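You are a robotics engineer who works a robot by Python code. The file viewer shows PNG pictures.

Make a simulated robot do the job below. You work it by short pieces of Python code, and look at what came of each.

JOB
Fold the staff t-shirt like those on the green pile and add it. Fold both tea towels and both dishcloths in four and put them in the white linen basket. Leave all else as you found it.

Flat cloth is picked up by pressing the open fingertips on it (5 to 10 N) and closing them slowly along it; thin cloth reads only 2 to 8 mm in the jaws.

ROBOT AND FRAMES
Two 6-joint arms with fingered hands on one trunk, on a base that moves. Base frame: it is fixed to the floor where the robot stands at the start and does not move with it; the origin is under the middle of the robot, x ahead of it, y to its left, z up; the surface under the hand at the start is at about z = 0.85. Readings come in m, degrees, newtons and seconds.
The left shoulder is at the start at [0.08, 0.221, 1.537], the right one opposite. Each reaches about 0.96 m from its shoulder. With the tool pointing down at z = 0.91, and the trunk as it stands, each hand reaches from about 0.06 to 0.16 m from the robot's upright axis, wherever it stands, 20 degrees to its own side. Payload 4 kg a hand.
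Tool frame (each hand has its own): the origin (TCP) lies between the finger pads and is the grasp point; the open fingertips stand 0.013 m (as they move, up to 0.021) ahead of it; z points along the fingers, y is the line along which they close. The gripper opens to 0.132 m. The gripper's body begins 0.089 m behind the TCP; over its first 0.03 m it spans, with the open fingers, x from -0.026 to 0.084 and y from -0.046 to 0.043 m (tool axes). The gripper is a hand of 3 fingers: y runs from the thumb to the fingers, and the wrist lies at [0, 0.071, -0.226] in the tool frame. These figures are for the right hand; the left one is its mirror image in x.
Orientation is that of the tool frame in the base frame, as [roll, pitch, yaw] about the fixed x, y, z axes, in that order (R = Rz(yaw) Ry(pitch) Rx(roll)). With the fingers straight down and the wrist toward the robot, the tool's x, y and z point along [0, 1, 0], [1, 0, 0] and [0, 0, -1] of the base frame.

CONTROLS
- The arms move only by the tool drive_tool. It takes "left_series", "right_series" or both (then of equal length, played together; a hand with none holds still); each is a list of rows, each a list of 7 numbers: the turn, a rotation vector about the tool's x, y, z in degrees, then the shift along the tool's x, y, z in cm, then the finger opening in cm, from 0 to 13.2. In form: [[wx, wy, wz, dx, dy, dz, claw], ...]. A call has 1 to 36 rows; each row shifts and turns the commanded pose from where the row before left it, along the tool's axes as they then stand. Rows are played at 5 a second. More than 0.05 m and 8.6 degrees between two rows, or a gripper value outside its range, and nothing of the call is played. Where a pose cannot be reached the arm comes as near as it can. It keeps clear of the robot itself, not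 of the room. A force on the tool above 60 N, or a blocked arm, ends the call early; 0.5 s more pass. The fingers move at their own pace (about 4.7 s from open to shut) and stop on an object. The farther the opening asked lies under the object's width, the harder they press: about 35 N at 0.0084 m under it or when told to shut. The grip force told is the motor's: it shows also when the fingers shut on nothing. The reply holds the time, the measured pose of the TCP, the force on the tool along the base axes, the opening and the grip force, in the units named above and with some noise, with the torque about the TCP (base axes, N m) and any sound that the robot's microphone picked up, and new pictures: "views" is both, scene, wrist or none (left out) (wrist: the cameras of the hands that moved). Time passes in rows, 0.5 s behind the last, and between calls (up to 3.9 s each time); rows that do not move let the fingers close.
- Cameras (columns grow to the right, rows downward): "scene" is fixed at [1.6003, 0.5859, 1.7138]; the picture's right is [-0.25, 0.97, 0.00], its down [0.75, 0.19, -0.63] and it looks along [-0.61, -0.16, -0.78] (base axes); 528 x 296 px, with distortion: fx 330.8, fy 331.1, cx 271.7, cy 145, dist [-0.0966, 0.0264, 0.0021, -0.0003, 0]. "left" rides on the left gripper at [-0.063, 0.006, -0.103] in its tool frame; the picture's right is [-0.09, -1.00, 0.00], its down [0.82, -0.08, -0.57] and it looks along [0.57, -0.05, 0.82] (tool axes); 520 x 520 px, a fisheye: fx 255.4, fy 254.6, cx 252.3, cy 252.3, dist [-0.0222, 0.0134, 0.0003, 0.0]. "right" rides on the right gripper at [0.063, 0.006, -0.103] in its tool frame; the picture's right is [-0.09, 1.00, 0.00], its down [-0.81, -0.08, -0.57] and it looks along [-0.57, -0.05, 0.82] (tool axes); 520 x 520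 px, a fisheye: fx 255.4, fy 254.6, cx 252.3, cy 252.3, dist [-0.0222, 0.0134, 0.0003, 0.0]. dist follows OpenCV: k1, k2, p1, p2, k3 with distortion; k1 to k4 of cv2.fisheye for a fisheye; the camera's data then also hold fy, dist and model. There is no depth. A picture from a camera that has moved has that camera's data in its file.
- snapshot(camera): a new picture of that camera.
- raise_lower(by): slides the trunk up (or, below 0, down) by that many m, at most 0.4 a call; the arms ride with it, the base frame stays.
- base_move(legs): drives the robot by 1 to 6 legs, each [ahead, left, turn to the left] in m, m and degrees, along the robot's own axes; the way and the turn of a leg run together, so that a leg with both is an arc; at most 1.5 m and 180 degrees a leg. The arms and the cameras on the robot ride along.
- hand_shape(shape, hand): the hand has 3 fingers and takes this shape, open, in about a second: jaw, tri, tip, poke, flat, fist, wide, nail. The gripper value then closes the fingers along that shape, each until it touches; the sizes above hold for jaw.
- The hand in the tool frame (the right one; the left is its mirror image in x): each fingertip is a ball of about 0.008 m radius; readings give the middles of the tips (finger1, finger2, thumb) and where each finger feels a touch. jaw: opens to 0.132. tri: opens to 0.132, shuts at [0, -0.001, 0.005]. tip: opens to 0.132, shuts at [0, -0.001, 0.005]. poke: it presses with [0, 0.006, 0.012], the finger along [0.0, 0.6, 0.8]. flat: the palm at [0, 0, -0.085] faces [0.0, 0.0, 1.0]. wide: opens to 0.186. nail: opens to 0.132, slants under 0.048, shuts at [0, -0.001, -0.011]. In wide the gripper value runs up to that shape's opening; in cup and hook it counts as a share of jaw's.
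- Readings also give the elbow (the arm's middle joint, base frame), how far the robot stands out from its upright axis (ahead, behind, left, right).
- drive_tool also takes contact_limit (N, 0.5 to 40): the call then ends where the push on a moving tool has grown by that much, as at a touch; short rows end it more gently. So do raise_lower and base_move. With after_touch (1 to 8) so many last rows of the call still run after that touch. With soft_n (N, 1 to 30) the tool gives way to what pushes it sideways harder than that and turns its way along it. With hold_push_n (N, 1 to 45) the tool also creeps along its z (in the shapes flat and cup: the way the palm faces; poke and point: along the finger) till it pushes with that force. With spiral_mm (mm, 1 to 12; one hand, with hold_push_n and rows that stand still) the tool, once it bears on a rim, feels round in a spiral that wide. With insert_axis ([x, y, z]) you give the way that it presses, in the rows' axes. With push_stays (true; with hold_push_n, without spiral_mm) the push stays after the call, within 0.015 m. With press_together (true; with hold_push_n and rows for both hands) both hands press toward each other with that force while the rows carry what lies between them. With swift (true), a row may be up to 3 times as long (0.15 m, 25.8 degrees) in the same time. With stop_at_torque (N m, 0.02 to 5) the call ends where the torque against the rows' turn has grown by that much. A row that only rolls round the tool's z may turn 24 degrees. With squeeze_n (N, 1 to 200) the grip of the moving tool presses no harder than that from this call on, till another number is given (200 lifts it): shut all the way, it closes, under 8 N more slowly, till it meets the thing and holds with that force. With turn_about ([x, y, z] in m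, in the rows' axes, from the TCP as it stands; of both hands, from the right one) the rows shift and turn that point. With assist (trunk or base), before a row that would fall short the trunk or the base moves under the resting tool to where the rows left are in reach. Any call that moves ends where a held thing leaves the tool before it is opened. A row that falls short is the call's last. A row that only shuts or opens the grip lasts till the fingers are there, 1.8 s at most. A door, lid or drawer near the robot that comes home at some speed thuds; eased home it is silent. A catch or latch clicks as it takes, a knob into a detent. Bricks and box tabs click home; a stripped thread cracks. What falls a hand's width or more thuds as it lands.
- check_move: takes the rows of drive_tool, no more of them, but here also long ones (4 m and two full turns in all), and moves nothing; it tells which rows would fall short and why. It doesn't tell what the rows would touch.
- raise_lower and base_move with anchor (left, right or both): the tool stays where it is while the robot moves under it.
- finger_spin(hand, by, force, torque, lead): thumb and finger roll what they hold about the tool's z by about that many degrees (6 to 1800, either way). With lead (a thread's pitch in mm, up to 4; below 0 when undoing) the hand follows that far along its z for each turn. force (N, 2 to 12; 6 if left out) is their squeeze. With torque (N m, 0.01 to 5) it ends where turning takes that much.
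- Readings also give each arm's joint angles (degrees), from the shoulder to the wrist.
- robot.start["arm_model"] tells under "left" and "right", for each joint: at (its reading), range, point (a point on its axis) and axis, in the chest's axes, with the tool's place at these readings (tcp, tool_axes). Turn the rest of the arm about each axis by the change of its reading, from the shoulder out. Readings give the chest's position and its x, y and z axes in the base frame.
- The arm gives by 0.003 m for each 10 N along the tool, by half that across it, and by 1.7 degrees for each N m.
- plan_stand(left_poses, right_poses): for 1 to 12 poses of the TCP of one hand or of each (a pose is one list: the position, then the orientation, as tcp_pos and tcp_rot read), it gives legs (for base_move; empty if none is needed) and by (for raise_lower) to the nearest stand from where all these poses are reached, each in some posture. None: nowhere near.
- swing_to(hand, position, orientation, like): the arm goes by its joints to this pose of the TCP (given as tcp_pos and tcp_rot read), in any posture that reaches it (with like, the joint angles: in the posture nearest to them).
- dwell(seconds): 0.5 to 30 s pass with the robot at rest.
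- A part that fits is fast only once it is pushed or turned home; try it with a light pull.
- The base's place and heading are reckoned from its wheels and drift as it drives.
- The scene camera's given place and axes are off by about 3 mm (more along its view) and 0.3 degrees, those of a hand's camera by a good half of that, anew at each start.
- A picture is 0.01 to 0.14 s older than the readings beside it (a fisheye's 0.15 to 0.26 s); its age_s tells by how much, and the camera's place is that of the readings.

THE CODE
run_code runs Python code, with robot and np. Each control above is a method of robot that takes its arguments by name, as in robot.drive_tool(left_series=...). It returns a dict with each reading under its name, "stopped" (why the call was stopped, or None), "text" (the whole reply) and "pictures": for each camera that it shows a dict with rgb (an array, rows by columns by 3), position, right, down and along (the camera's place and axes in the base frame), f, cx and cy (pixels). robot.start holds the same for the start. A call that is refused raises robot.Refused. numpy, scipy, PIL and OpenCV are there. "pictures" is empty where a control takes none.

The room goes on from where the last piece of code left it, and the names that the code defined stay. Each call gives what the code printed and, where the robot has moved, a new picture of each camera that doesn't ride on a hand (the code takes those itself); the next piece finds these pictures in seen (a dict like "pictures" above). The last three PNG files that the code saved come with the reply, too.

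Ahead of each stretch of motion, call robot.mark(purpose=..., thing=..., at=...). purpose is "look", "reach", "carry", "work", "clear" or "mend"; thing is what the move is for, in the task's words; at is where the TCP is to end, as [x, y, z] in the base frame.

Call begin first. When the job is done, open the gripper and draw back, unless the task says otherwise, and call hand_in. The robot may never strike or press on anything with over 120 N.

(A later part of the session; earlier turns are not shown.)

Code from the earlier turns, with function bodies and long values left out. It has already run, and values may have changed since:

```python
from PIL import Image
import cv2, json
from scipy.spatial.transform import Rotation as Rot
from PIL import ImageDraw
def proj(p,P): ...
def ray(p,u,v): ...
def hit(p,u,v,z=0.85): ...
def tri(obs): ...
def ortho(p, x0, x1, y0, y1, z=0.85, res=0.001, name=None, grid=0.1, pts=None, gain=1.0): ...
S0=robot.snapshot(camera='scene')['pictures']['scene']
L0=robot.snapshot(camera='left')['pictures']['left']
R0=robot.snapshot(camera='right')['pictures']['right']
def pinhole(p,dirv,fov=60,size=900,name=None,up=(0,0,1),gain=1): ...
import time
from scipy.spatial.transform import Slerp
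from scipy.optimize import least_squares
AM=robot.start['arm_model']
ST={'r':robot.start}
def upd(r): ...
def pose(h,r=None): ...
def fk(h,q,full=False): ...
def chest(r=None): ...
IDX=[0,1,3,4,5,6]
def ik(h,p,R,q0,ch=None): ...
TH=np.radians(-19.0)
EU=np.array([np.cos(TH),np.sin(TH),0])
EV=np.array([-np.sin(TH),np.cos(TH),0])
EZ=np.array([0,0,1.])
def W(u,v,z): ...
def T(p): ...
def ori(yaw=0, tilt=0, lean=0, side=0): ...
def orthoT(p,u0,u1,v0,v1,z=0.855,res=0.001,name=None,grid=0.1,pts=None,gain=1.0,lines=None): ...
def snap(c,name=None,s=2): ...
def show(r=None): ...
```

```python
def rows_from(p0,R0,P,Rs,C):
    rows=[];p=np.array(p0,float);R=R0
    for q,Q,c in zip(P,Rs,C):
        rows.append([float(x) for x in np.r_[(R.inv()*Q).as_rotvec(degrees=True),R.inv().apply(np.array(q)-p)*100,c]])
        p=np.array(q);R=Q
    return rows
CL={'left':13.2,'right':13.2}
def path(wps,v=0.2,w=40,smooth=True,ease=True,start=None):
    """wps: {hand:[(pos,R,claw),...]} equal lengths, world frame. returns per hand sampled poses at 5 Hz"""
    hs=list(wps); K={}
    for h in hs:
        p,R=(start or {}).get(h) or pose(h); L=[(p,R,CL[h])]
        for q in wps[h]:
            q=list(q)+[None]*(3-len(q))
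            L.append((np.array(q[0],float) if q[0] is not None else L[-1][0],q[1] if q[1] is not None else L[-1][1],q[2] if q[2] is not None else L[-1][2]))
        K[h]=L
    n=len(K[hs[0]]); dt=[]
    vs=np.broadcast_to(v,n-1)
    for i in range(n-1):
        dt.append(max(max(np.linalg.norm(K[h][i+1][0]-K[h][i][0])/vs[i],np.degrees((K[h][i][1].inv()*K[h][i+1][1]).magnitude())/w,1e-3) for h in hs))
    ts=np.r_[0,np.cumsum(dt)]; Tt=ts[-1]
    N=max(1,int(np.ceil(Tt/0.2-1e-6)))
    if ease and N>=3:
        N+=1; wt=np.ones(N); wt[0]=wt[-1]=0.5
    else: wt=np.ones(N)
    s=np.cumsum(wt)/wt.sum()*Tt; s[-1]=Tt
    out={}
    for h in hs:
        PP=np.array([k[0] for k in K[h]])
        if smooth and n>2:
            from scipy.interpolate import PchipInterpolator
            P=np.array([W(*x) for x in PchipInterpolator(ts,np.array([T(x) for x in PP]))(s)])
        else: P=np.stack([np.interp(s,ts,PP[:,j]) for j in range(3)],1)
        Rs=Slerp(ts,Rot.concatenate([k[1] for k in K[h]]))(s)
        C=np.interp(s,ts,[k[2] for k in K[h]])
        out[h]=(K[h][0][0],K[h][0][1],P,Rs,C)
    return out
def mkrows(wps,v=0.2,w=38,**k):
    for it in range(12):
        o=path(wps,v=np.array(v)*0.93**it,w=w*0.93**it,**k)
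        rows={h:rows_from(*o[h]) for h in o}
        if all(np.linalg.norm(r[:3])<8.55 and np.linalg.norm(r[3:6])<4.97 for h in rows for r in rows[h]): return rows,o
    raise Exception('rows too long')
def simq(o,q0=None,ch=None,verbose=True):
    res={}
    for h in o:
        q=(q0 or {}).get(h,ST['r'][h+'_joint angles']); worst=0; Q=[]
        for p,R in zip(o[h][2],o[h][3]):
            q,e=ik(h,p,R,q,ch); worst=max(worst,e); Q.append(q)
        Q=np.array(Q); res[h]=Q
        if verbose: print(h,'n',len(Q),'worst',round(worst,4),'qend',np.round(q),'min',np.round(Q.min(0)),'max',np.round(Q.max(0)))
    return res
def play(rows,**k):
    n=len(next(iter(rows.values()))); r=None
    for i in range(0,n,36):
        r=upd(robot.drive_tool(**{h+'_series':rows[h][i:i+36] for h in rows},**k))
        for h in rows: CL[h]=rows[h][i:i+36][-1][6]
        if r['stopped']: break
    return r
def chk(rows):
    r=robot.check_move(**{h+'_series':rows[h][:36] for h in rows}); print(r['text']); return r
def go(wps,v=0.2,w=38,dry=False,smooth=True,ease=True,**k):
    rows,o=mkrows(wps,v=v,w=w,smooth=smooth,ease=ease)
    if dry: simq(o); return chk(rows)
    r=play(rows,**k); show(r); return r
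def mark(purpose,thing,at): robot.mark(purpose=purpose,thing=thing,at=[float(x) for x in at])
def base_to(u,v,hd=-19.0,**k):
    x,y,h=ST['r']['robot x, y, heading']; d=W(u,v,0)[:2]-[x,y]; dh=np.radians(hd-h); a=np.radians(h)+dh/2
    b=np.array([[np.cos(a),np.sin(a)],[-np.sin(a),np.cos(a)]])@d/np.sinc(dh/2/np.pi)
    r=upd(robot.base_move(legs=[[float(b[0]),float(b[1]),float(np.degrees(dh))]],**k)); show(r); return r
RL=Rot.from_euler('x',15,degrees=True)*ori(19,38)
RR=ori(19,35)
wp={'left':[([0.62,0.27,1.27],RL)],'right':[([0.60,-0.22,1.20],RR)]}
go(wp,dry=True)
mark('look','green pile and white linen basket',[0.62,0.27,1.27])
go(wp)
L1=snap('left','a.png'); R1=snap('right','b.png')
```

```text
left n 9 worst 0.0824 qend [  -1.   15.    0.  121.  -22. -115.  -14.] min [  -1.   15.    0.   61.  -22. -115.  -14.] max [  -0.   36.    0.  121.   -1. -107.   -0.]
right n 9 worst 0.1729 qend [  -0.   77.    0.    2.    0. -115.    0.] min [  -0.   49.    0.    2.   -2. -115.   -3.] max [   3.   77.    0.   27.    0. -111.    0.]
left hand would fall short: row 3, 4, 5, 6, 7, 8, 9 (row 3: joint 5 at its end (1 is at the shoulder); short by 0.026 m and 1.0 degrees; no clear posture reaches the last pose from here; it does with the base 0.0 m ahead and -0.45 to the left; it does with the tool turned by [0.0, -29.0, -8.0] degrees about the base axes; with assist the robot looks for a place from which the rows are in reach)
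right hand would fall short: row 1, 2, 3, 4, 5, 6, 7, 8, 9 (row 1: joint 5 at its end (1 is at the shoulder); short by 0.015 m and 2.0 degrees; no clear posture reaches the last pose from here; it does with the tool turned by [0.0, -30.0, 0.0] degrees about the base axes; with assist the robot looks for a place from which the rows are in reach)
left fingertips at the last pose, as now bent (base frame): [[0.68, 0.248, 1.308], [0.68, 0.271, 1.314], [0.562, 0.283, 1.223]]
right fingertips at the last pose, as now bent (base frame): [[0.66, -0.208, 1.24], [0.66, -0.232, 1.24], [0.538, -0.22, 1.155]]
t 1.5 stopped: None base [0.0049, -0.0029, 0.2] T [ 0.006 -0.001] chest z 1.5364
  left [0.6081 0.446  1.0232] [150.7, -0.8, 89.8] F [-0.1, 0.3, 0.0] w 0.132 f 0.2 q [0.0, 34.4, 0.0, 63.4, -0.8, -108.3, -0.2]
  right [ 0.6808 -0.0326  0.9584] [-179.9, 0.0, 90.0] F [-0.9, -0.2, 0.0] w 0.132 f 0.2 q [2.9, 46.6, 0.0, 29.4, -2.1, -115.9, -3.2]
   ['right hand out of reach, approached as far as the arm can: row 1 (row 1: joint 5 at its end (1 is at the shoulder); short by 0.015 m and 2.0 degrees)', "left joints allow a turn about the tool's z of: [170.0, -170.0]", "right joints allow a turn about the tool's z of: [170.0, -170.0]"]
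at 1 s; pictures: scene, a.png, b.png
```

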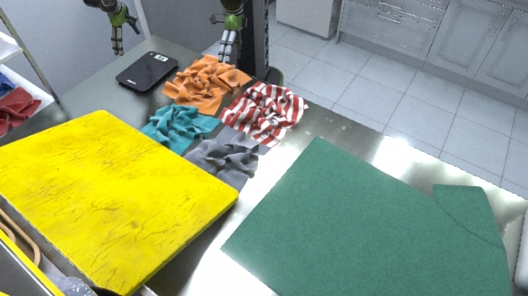

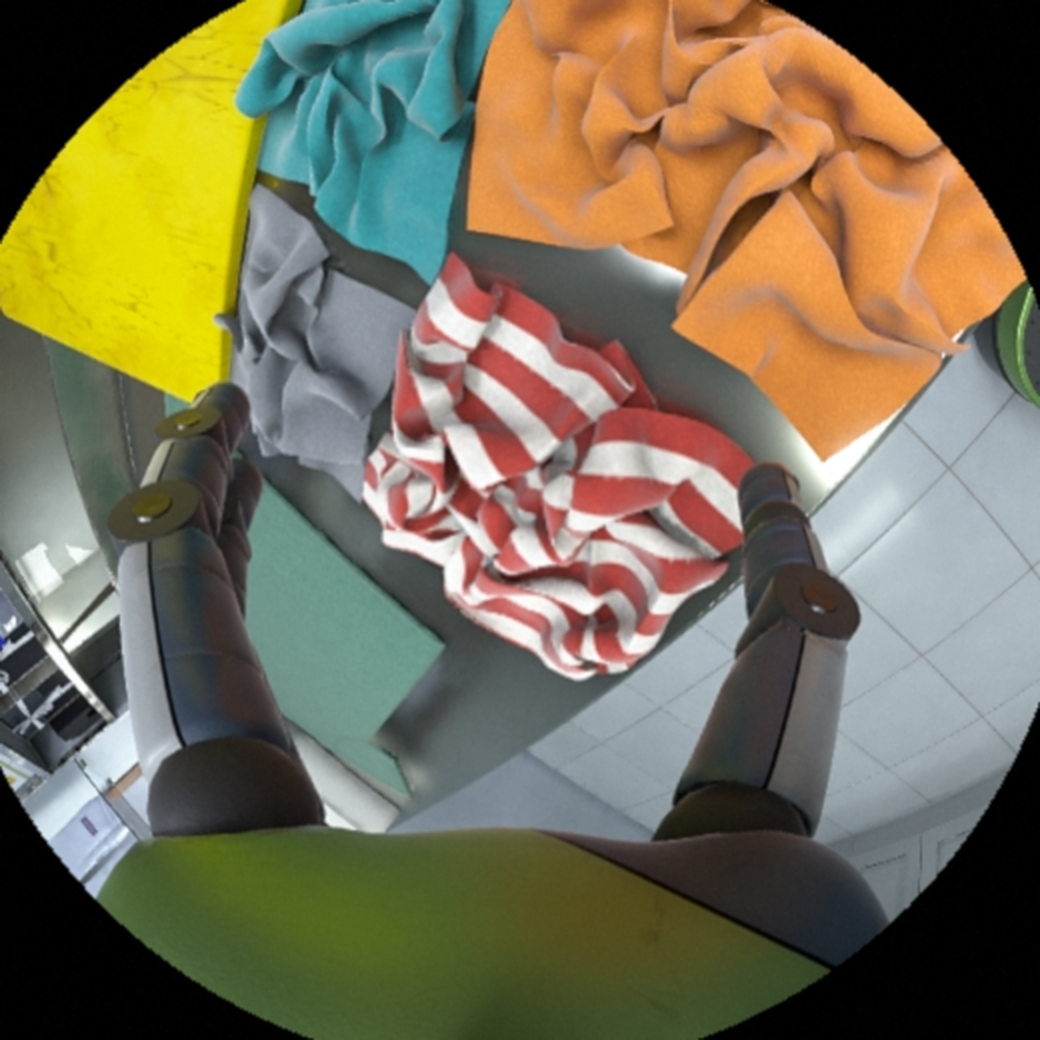

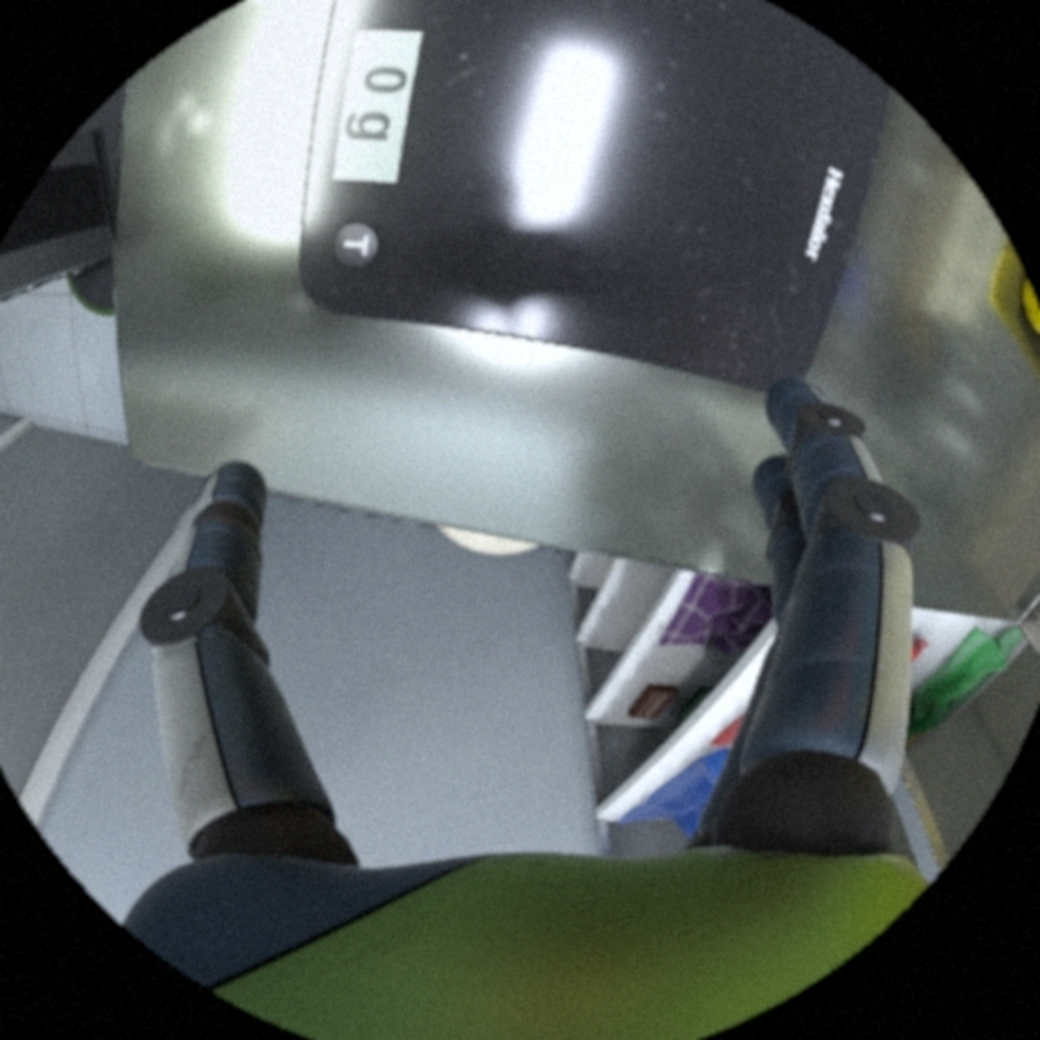

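```python
def chT(u,v,z,hd=-19.0):
    return W(u,v,z),Rot.from_euler('z',hd,degrees=True).as_matrix()
def ikbest(h,p,R,ch,seeds=None):
    best=None
    for q0 in seeds or [[0,30,0,50,0,-80,0],[0,30,0,50,40,-70,90],[0,30,0,50,-40,-70,-90],[0,30,0,50,10,-40,150],[0,30,0,50,-10,-40,-150]]:
        q,e=ik(h,p,R,q0,ch)
        if best is None or e<best[1]: best=(q,e)
        if e<1e-4: break
    return best
t0=time.time()
for zc in [1.53,1.38,1.25]:
  for yaw in [0,45,90,135,160,-45,-90,-135]:
    s=''
    for z in [0.865,1.10]:
        ok=[]
        for d in np.arange(0.3,1.06,0.05):
            q,e=ikbest('left',W(d,0.22,z),ori(yaw),chT(0,0,zc),seeds=[[0,30,0,50,-30*np.sin(np.radians(yaw)),-70,-yaw],[0,30,0,50,30*np.sin(np.radians(yaw)),-70,yaw]])
            ok.append(e<1e-3)
        s+=' z%.2f '%z+''.join('#' if o else '.' for o in ok)
    print(zc,'%5d'%yaw,s)
print(time.time()-t0)
```

```text
1.53     0  z0.86 .....#.......... z1.10 ................
1.53    45  z0.86 ...###.......... z1.10 ................
1.53    90  z0.86 #######......... z1.10 ......####......
1.53   135  z0.86 ########........ z1.10 .##########.....
1.53   160  z0.86 #########....... z1.10 .##########.....
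1.53   -45  z0.86 ...###.......... z1.10 ................
1.53   -90  z0.86 #######......... z1.10 ......####......
1.53  -135  z0.86 ########........ z1.10 .##########.....
1.38     0  z0.86 ................ z1.10 ................
1.38    45  z0.86 ................ z1.10 ................
1.38    90  z0.86 #########....... z1.10 .........#......
1.38   135  z0.86 ##########...... z1.10 .....######.....
1.38   160  z0.86 ###########..... z1.10 ....########....
1.38   -45  z0.86 ................ z1.10 ................
1.38   -90  z0.86 .########....... z1.10 .........#......
1.38  -135  z0.86 ##########...... z1.10 .....######.....
1.25     0  z0.86 ................ z1.10 ................
1.25    45  z0.86 ................ z1.10 ................
1.25    90  z0.86 .......###...... z1.10 ................
1.25   135  z0.86 .##########..... z1.10 ........###.....
1.25   160  z0.86 ..#########..... z1.10 .......#####....
1.25   -45  z0.86 ................ z1.10 ................
1.25   -90  z0.86 .......###...... z1.10 ................
1.25  -135  z0.86 .##########..... z1.10 ........###.....
32.13999366760254
at 1 s; pictures: none, as the robot has not moved
```

```python
def go(wps,v=0.2,w=38,dry=False,smooth=True,ease=True,force=False,**k):
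    rows,o=mkrows(wps,v=v,w=w,smooth=smooth,ease=ease)
    c=robot.check_move(**{h+'_series':rows[h][:36] for h in rows})
    bad='fall short' in c['text']
    if dry or (bad and not force):
        simq(o); print(c['text'])
        if not dry: raise Exception('not played: would fall short')
        return
    r=play(rows,**k); show(r); return r
wp={'left':[([0.72,0.27,1.26],ori(19+5,68))],'right':[([0.68,-0.24,1.08],ori(19,42))]}
go(wp,dry=True)
```

```text
left n 8 worst 0.0 qend [   4.   23.    0.  109.   -0. -105.    1.] min [   0.   23.    0.   67.   -1. -110.   -0.] max [   4.   33.    0.  109.   -0. -105.    1.]
right n 8 worst 0.0219 qend [   2.   21.    0.   91.    0. -110.   -2.] min [   2.   21.    0.   31.   -2. -115.   -3.] max [   3.   46.    0.   91.    0. -110.   -2.]
right hand would fall short: row 1, 2, 3, 4, 5, 6 (row 1: joint 5 at its end (1 is at the shoulder); short by 0.009 m and 3.0 degrees; another posture of the arm reaches the last pose; with assist the robot looks for a place from which the rows are in reach)
left fingertips at the last pose, as now bent (base frame): [[0.754, 0.26, 1.327], [0.751, 0.284, 1.327], [0.696, 0.267, 1.19]]
right fingertips at the last pose, as now bent (base frame): [[0.736, -0.228, 1.128], [0.736, -0.252, 1.128], [0.625, -0.24, 1.029]]
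at 1 s; pictures: scene
```

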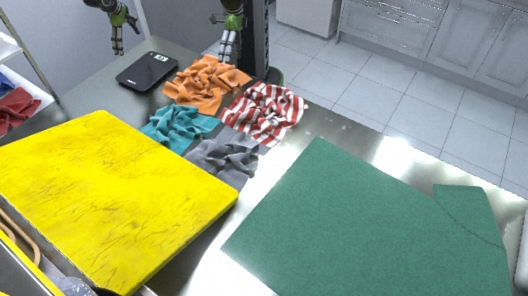

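```python
wp={'left':[([0.72,0.24,1.12],ori(21,46)),([0.72,0.27,1.26],ori(24,68))],'right':[([0.68,-0.25,0.975],ori(19,18)),([0.70,-0.24,1.06],ori(19,42))]}
mark('look','green pile and white linen basket',[0.72,0.27,1.26])
go(wp)
L1=snap('left','a.png'); R1=snap('right','b.png')
```

```text
t 4.2 stopped: None base [0.0049, -0.0029, 0.2] T [ 0.006 -0.001] chest z 1.5365
  left [0.5936 0.4891 1.2605] [112.2, -0.2, 95.2] F [1.3, 0.3, -2.4] w 0.132 f 0.2 q [4.0, 22.9, 0.0, 110.4, -0.7, -105.3, 0.8]
  right [ 0.7375 -0.      1.0616] [138.0, 0.0, 90.0] F [-0.4, 1.1, -0.4] w 0.132 f 0.1 q [2.1, 22.6, 0.0, 86.0, 0.1, -106.4, -2.1]
   ["left joints allow a turn about the tool's z of: [170.0, -160.0]", "right joints allow a turn about the tool's z of: [170.0, -160.0]"]
at 4 s; pictures: scene, a.png, b.png
```

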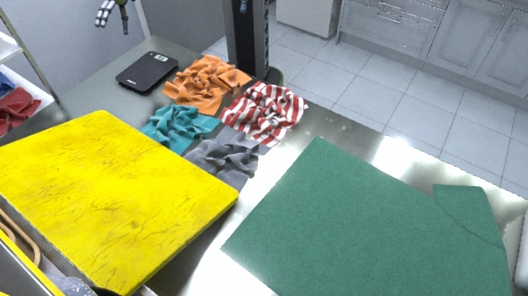

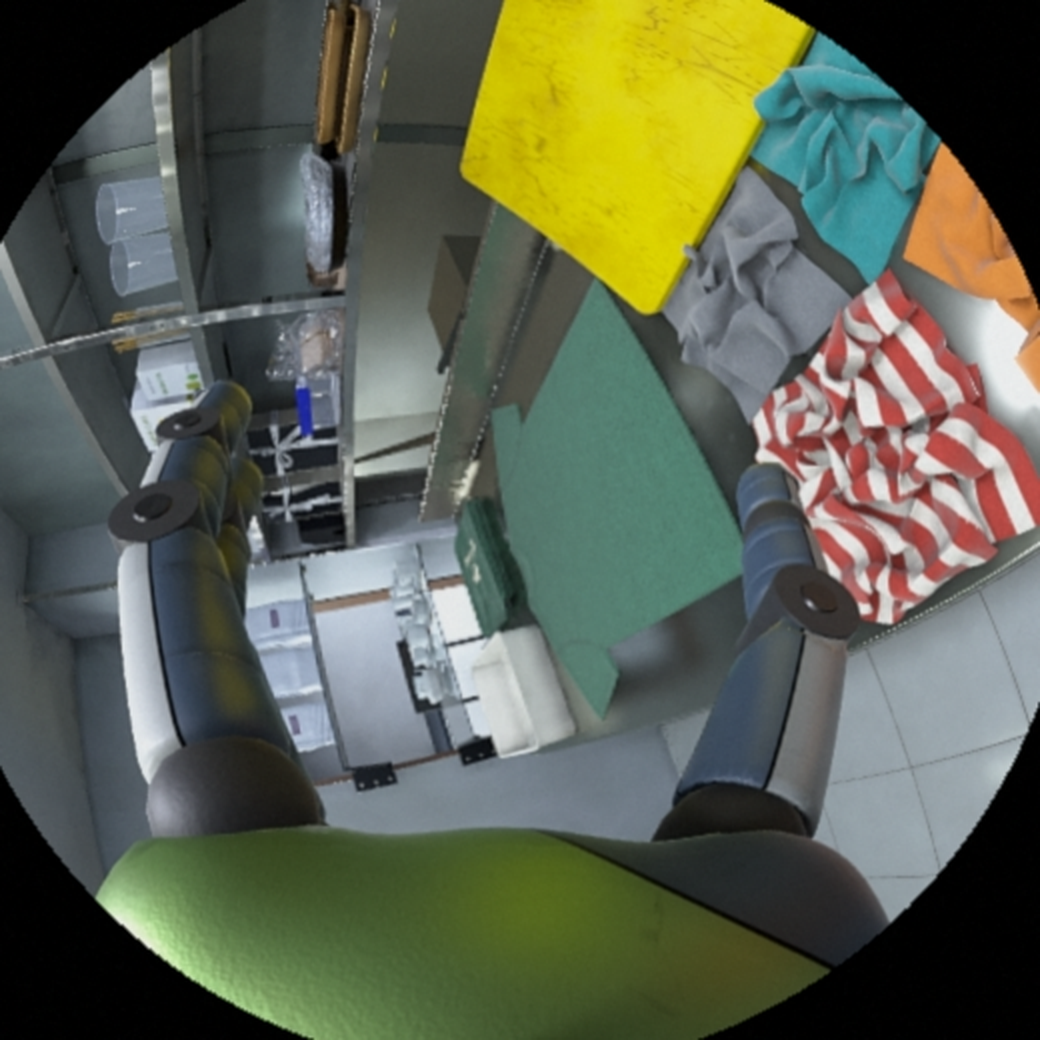

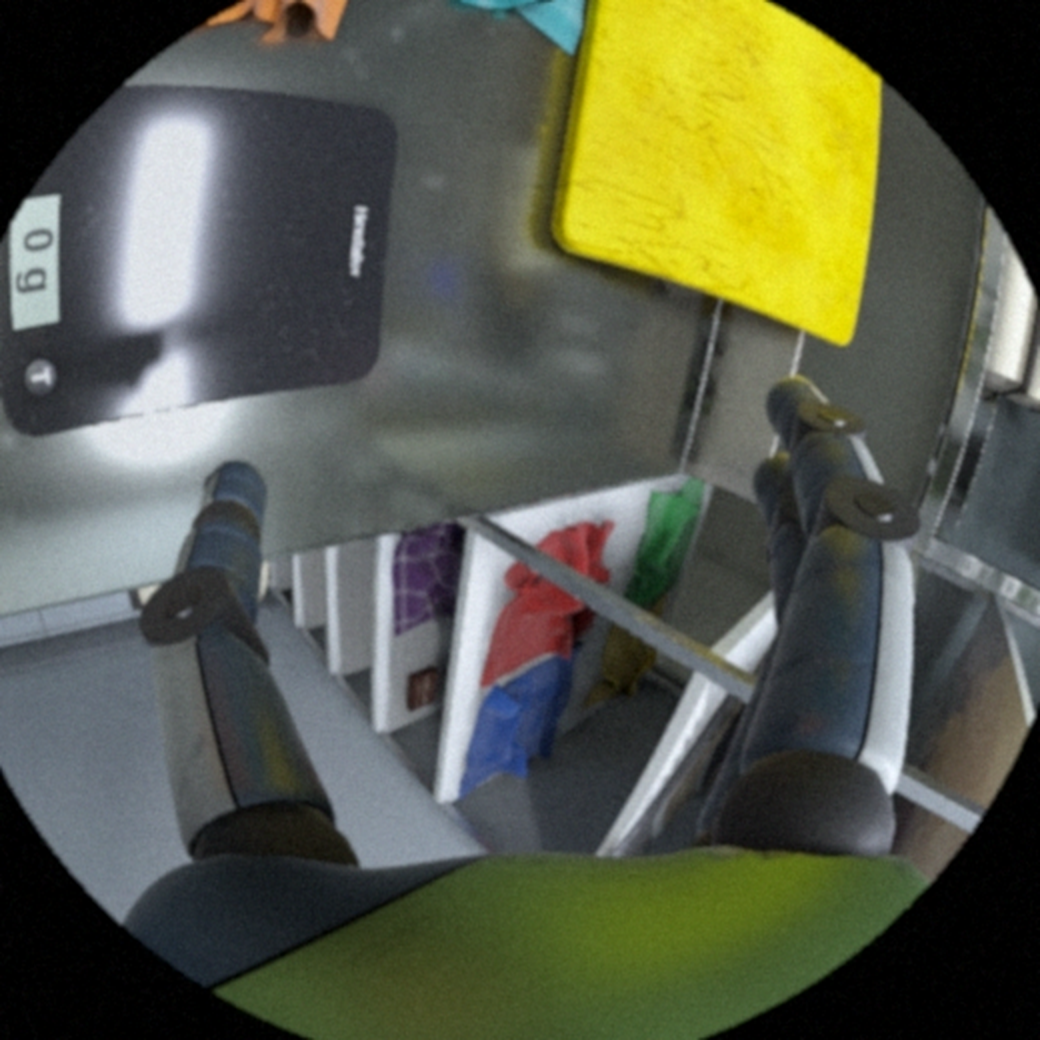

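```python
orthoT(L1,0.3,1.5,0.3,2.3,res=0.0014,name='a.png')
v1=pinhole(L1,W(0.3,1,-0.3),fov=70,name='b.png',size=1000)
print(T(L1['position']))
```

```text
[0.53506763 0.39280136 1.3047    ]
at 4 s; pictures: a.png, b.png
```

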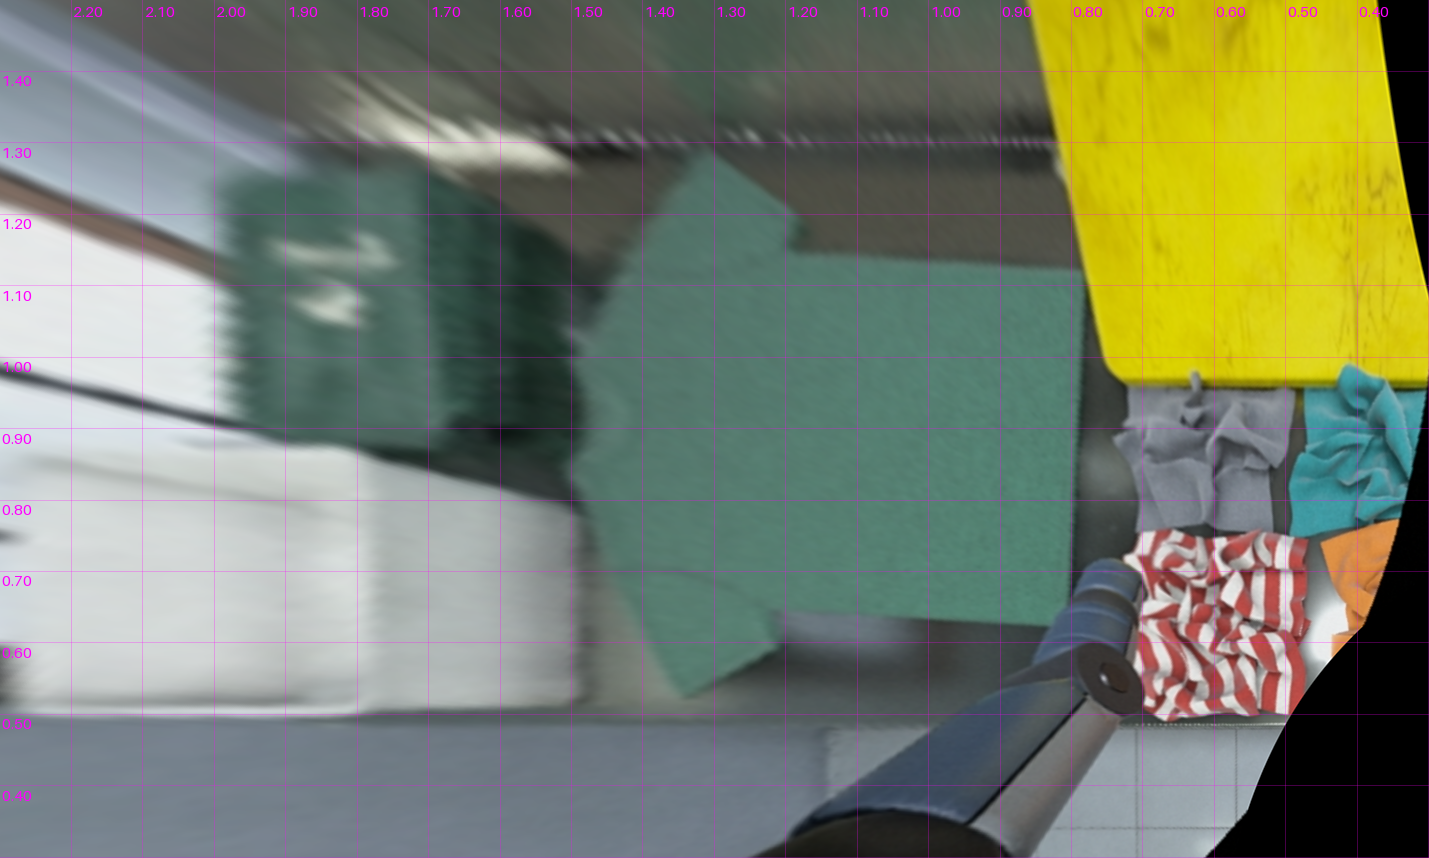

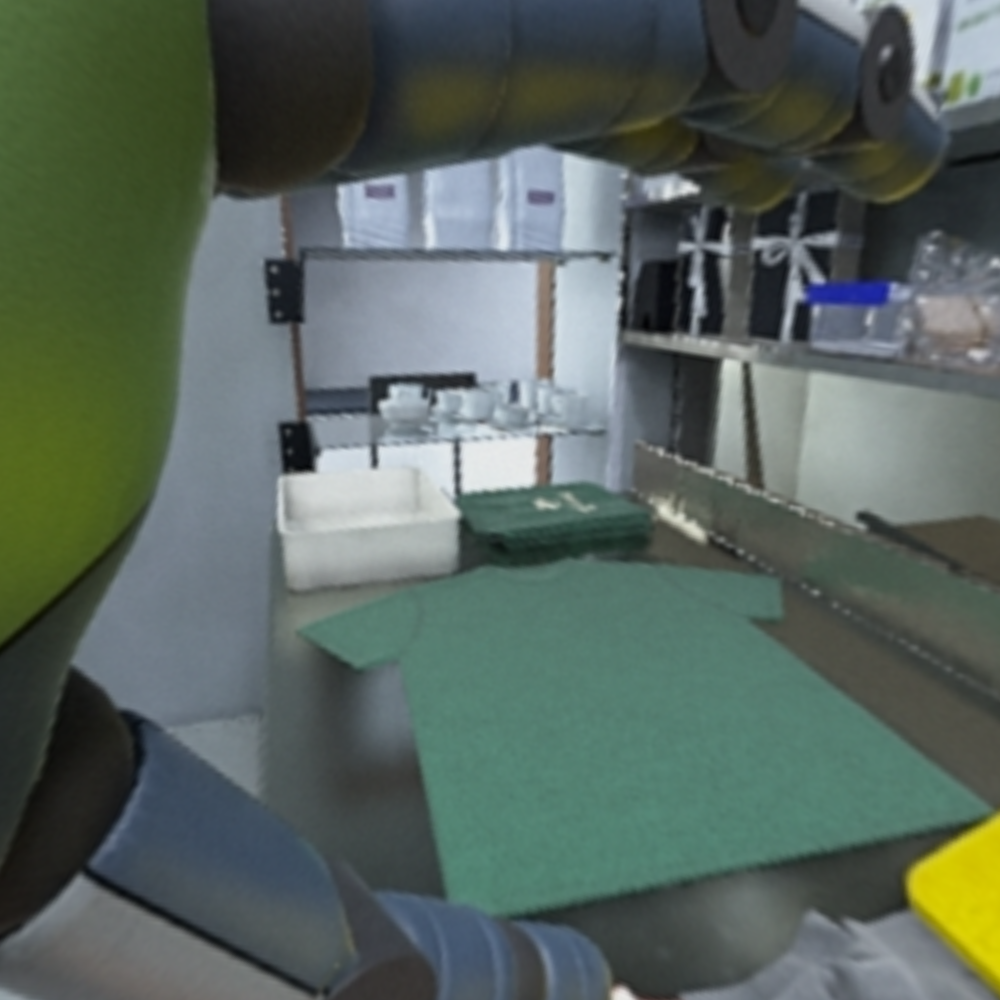

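```python
print('wall foot',T(hit(v1,200,724,0)),T(hit(v1,255,717,0)))
mark('reach','staff t-shirt',W(0.72,1.39,1.26))
r=base_to(0.0,1.12)
L2=snap('left','a.png'); R2=snap('right','b.png')
orthoT(L2,0.4,1.4,0.7,2.1,res=0.001,name='c.png');
```

```text
wall foot [0.19373417 2.55723129 0.        ] [ 3.59248787e-01  2.54825568e+00 -2.22044605e-16]
t 10.3 stopped: None base [0.3701, 1.061, -18.9] T [0.005 1.124] chest z 1.5364
  left [0.7261 1.3899 1.2606] [112.2, -0.2, 76.3] F [1.4, 0.3, -2.2] w 0.132 f 0.0 q [4.0, 23.0, 0.0, 110.3, -0.7, -105.3, 0.8]
  right [0.7031 0.8809 1.062 ] [138.0, 0.0, 71.0] F [-0.2, 1.6, -1.0] w 0.132 f 0.1 q [2.1, 22.6, 0.0, 86.2, 0.1, -106.6, -2.1]
at 10 s; pictures: scene, a.png, b.png, c.png
```

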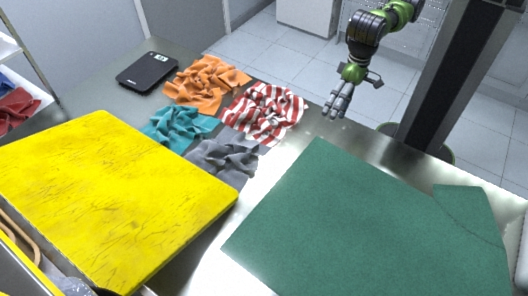

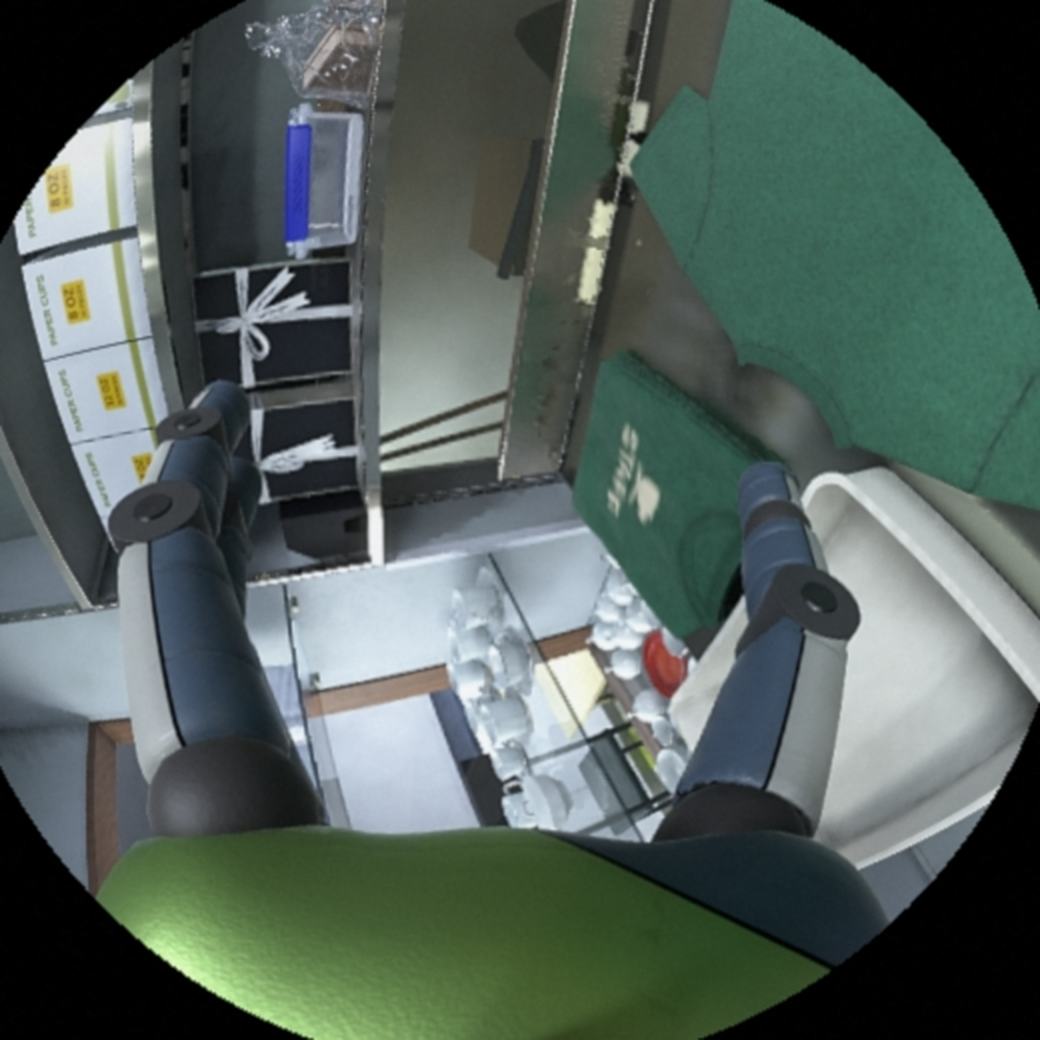

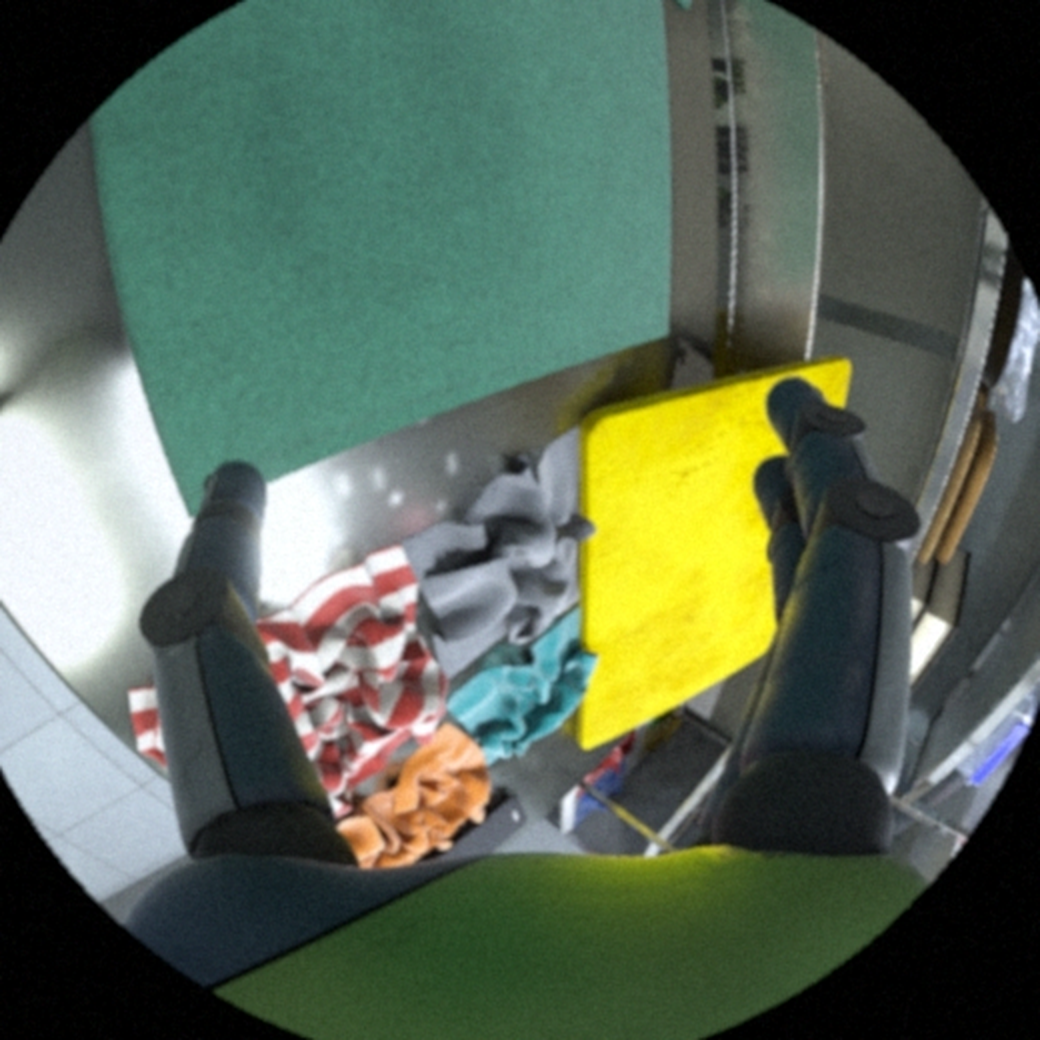

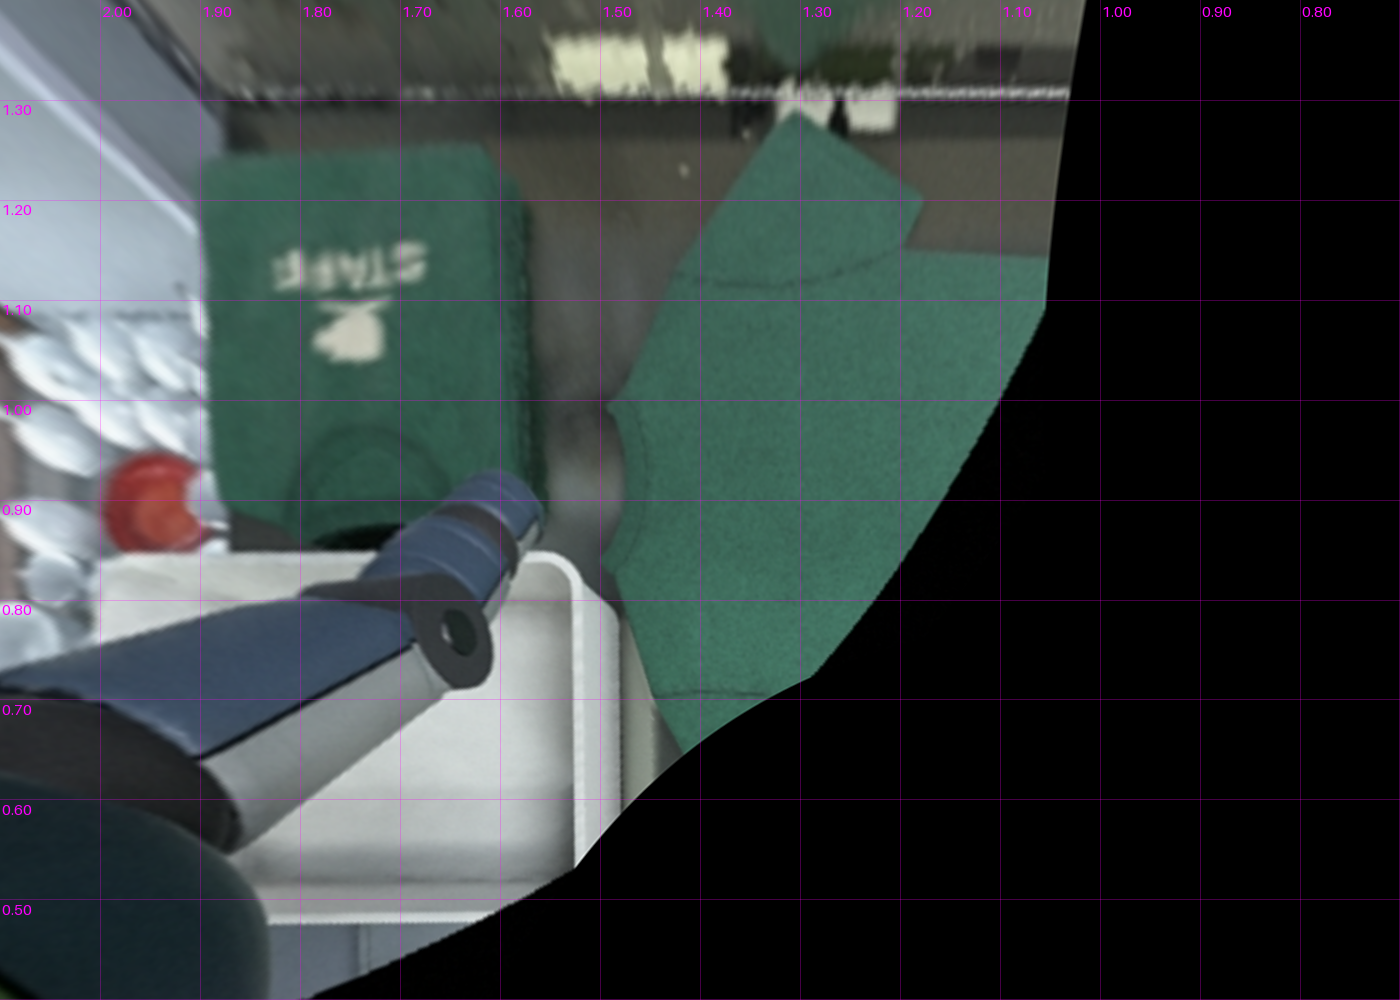

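```python
ims=[]
for z in [0.90,0.915,0.93]:
    a=orthoT(L1,0.75,1.3,1.45,1.95,z=z,res=0.001,name='t1.png',grid=0.05,gain=1.4)
    b=orthoT(L2,0.75,1.3,1.45,1.95,z=z,res=0.001,name='t2.png',grid=0.05,gain=1.4)
    ims.append(np.vstack([np.array(Image.open('t1.png')),np.array(Image.open('t2.png'))]))
Image.fromarray(np.hstack(ims)).save('a.png')
v2=pinhole(L2,W(1.0,1.65,0.9)-L2['position'],fov=55,name='b.png',size=1000,gain=1.8)
v3=pinhole(L1,W(1.0,1.65,0.9)-L1['position'],fov=25,name='c.png',size=1000,gain=1.8)
import os
os.remove('t1.png');os.remove('t2.png')
```

```text
at 10 s; pictures: a.png, b.png, c.png
```

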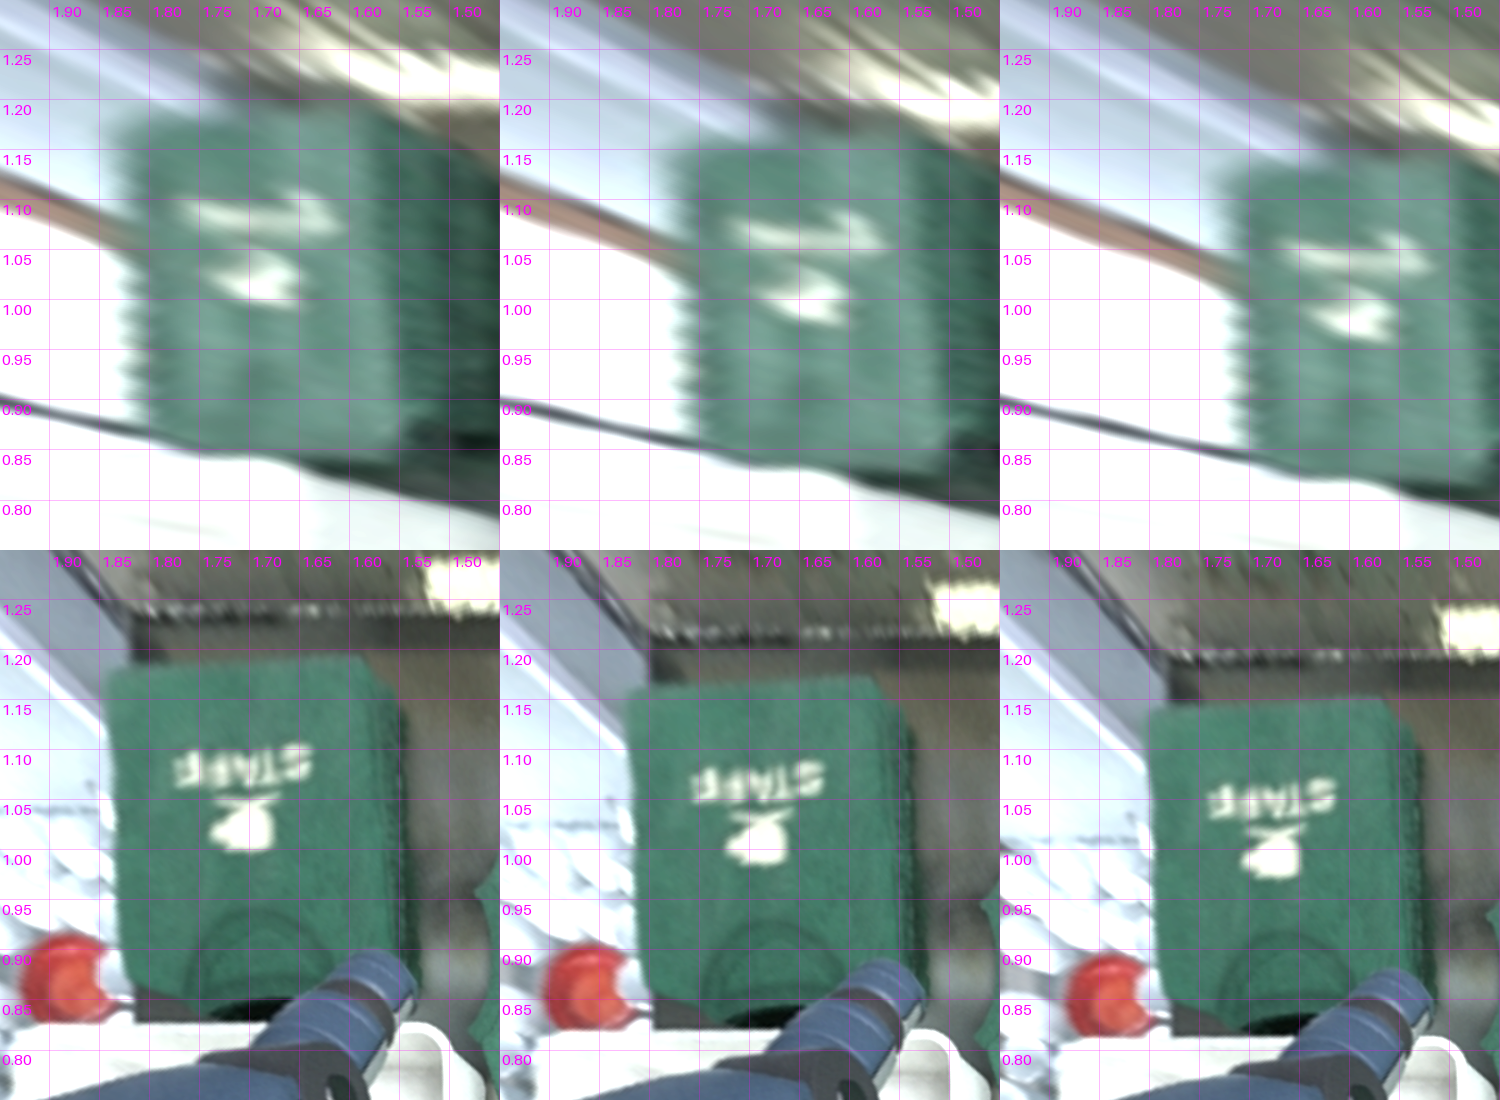

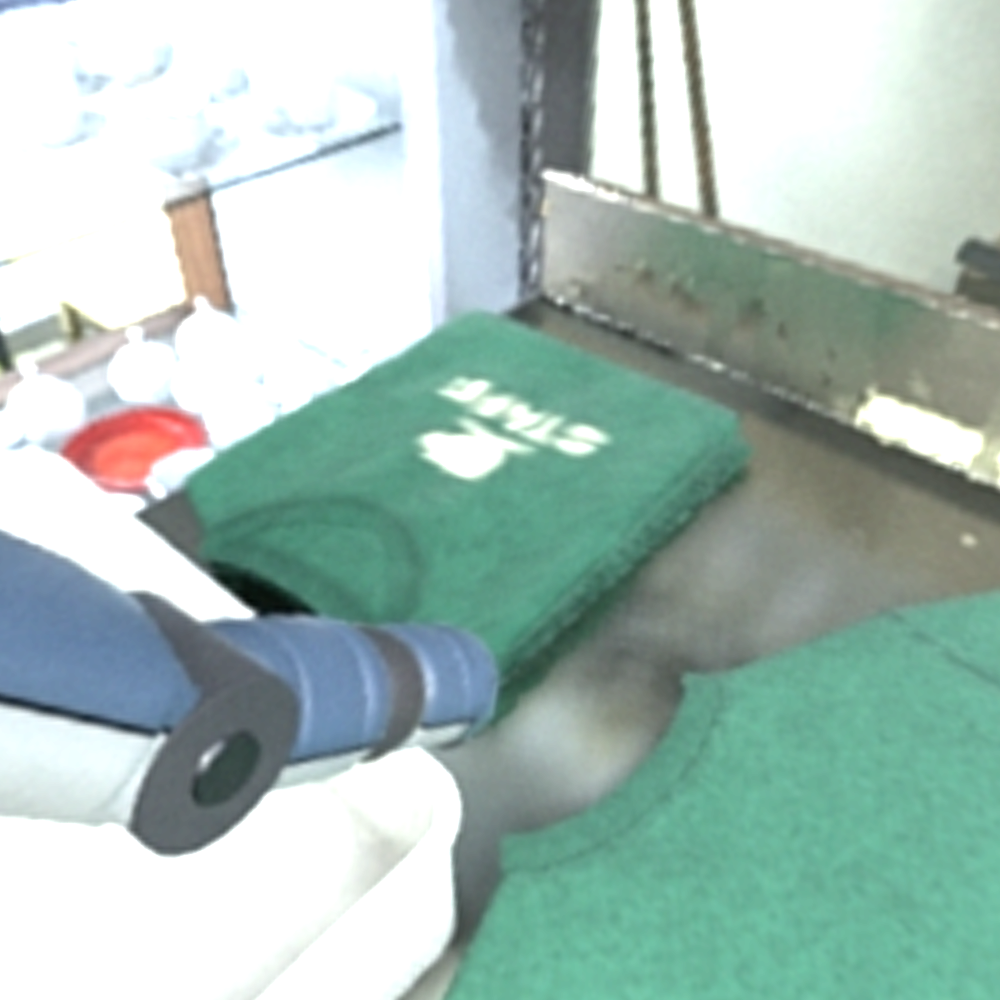

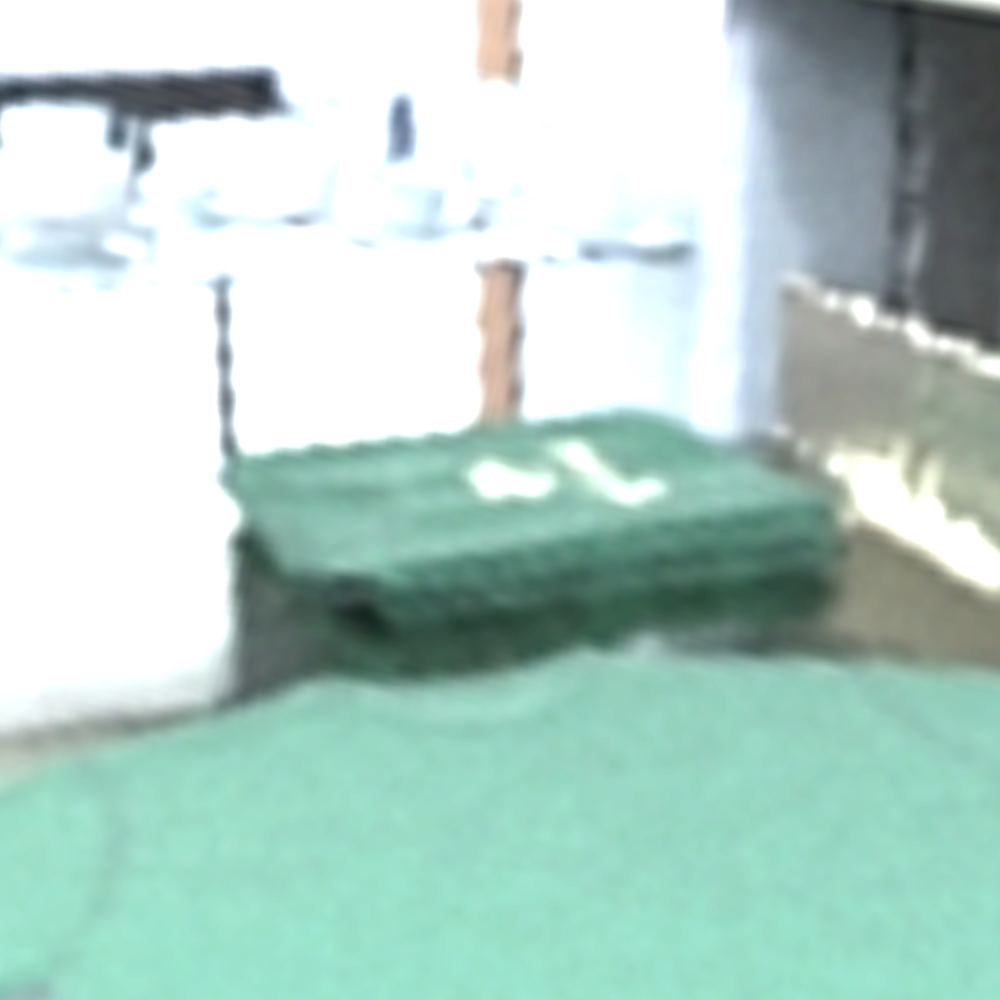

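```python
def fkw(h,q,ch=None):
    c,A=ch or chest(); a,B=fk(h,q); return c+A@a,Rot.from_matrix(A@B)
def jrows(tg,claw=None,v=0.22,w=41,q0=None):
    """tg: {hand:[(pos,R,seed),...]} joint-space path through targets"""
    from scipy.interpolate import PchipInterpolator
    D={}
    for h in tg:
        q=np.array(ST['r'][h+'_joint angles'],float); p,R=pose(h); pf,Rf=fkw(h,q)
        Q=[q]
        for t in tg[h]:
            qq,e=ik(h,t[0],t[1],t[2] if len(t)>2 and t[2] is not None else Q[-1])
            if e>1e-3: print('IK err',h,e,np.round(qq))
            Q.append(qq)
        s=np.linspace(0,1,200); QQ=PchipInterpolator(np.linspace(0,1,len(Q)),np.array(Q))(s) if len(Q)>2 else Q[0]+(Q[1]-Q[0])*s[:,None]
        F=[fkw(h,x) for x in QQ]; dR=(R*Rf.inv()).as_rotvec()
        P=np.array([f[0]+(p-pf)*(1-a) for f,a in zip(F,s)]); Rs=Rot.concatenate([Rot.from_rotvec(dR*(1-a))*f[1] for f,a in zip(F,s)])
        D[h]=(p,R,P,Rs)
    dt=np.max([np.maximum(np.linalg.norm(np.diff(D[h][2],axis=0),axis=1)/v,np.degrees((D[h][3][:-1].inv()*D[h][3][1:]).magnitude())/w) for h in D],0)+1e-6
    ts=np.r_[0,np.cumsum(dt)]; N=int(np.ceil(ts[-1]/0.2))+1; wt=np.ones(N); wt[0]=wt[-1]=0.5
    tt=np.minimum(np.cumsum(wt)/wt.sum()*ts[-1],ts[-1]); o={}
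    for h in D:
        P=np.stack([np.interp(tt,ts,D[h][2][:,j]) for j in range(3)],1); Rs=Slerp(ts,D[h][3])(tt)
        c1=(claw or {}).get(h,CL[h]); o[h]=(D[h][0],D[h][1],P,Rs,CL[h]+(c1-CL[h])*np.minimum(1,tt/ts[-1]*1.3))
    return {h:rows_from(*o[h]) for h in o},o
tg={'left':[(W(0.41,1.335,1.02),ori(155),[0,0,0,90,-20,-50,-150])],'right':[(W(0.43,0.84,1.02),ori(-155),[0,0,0,90,-20,-50,-150])]}
for h,y in [('left',155),('right',-155)]:
    for sd in [[0,0,0,90,-20,-50,-150],[0,0,0,90,20,-50,150]]:
        print(h,ik(h,tg[h][0][0],tg[h][0][1],sd))
```

```text
left (array([ -17.02666238,  -23.47526725,    0.        ,  128.06362953,
        -15.31922881,  -60.89687593, -172.        ]), np.float64(0.08171157172125067))
left (array([  5.18296079, -16.88006271,   0.        , 126.38704802,
        19.6882501 , -74.52545176, 150.49700457]), np.float64(1.949761399236133e-12))
right (array([  -9.85237961,  -22.86295708,    0.        ,  125.39979647,
        -19.66009354,  -56.15905563, -172.        ]), np.float64(0.11385180908585023))
right (array([ 17.69686812, -11.70696424,   0.        , 122.17826121,
        26.18059911, -79.9311079 , 139.87165959]), np.float64(1.2179804581261671e-13))
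at 10 s; pictures: none, as the robot has not moved
```

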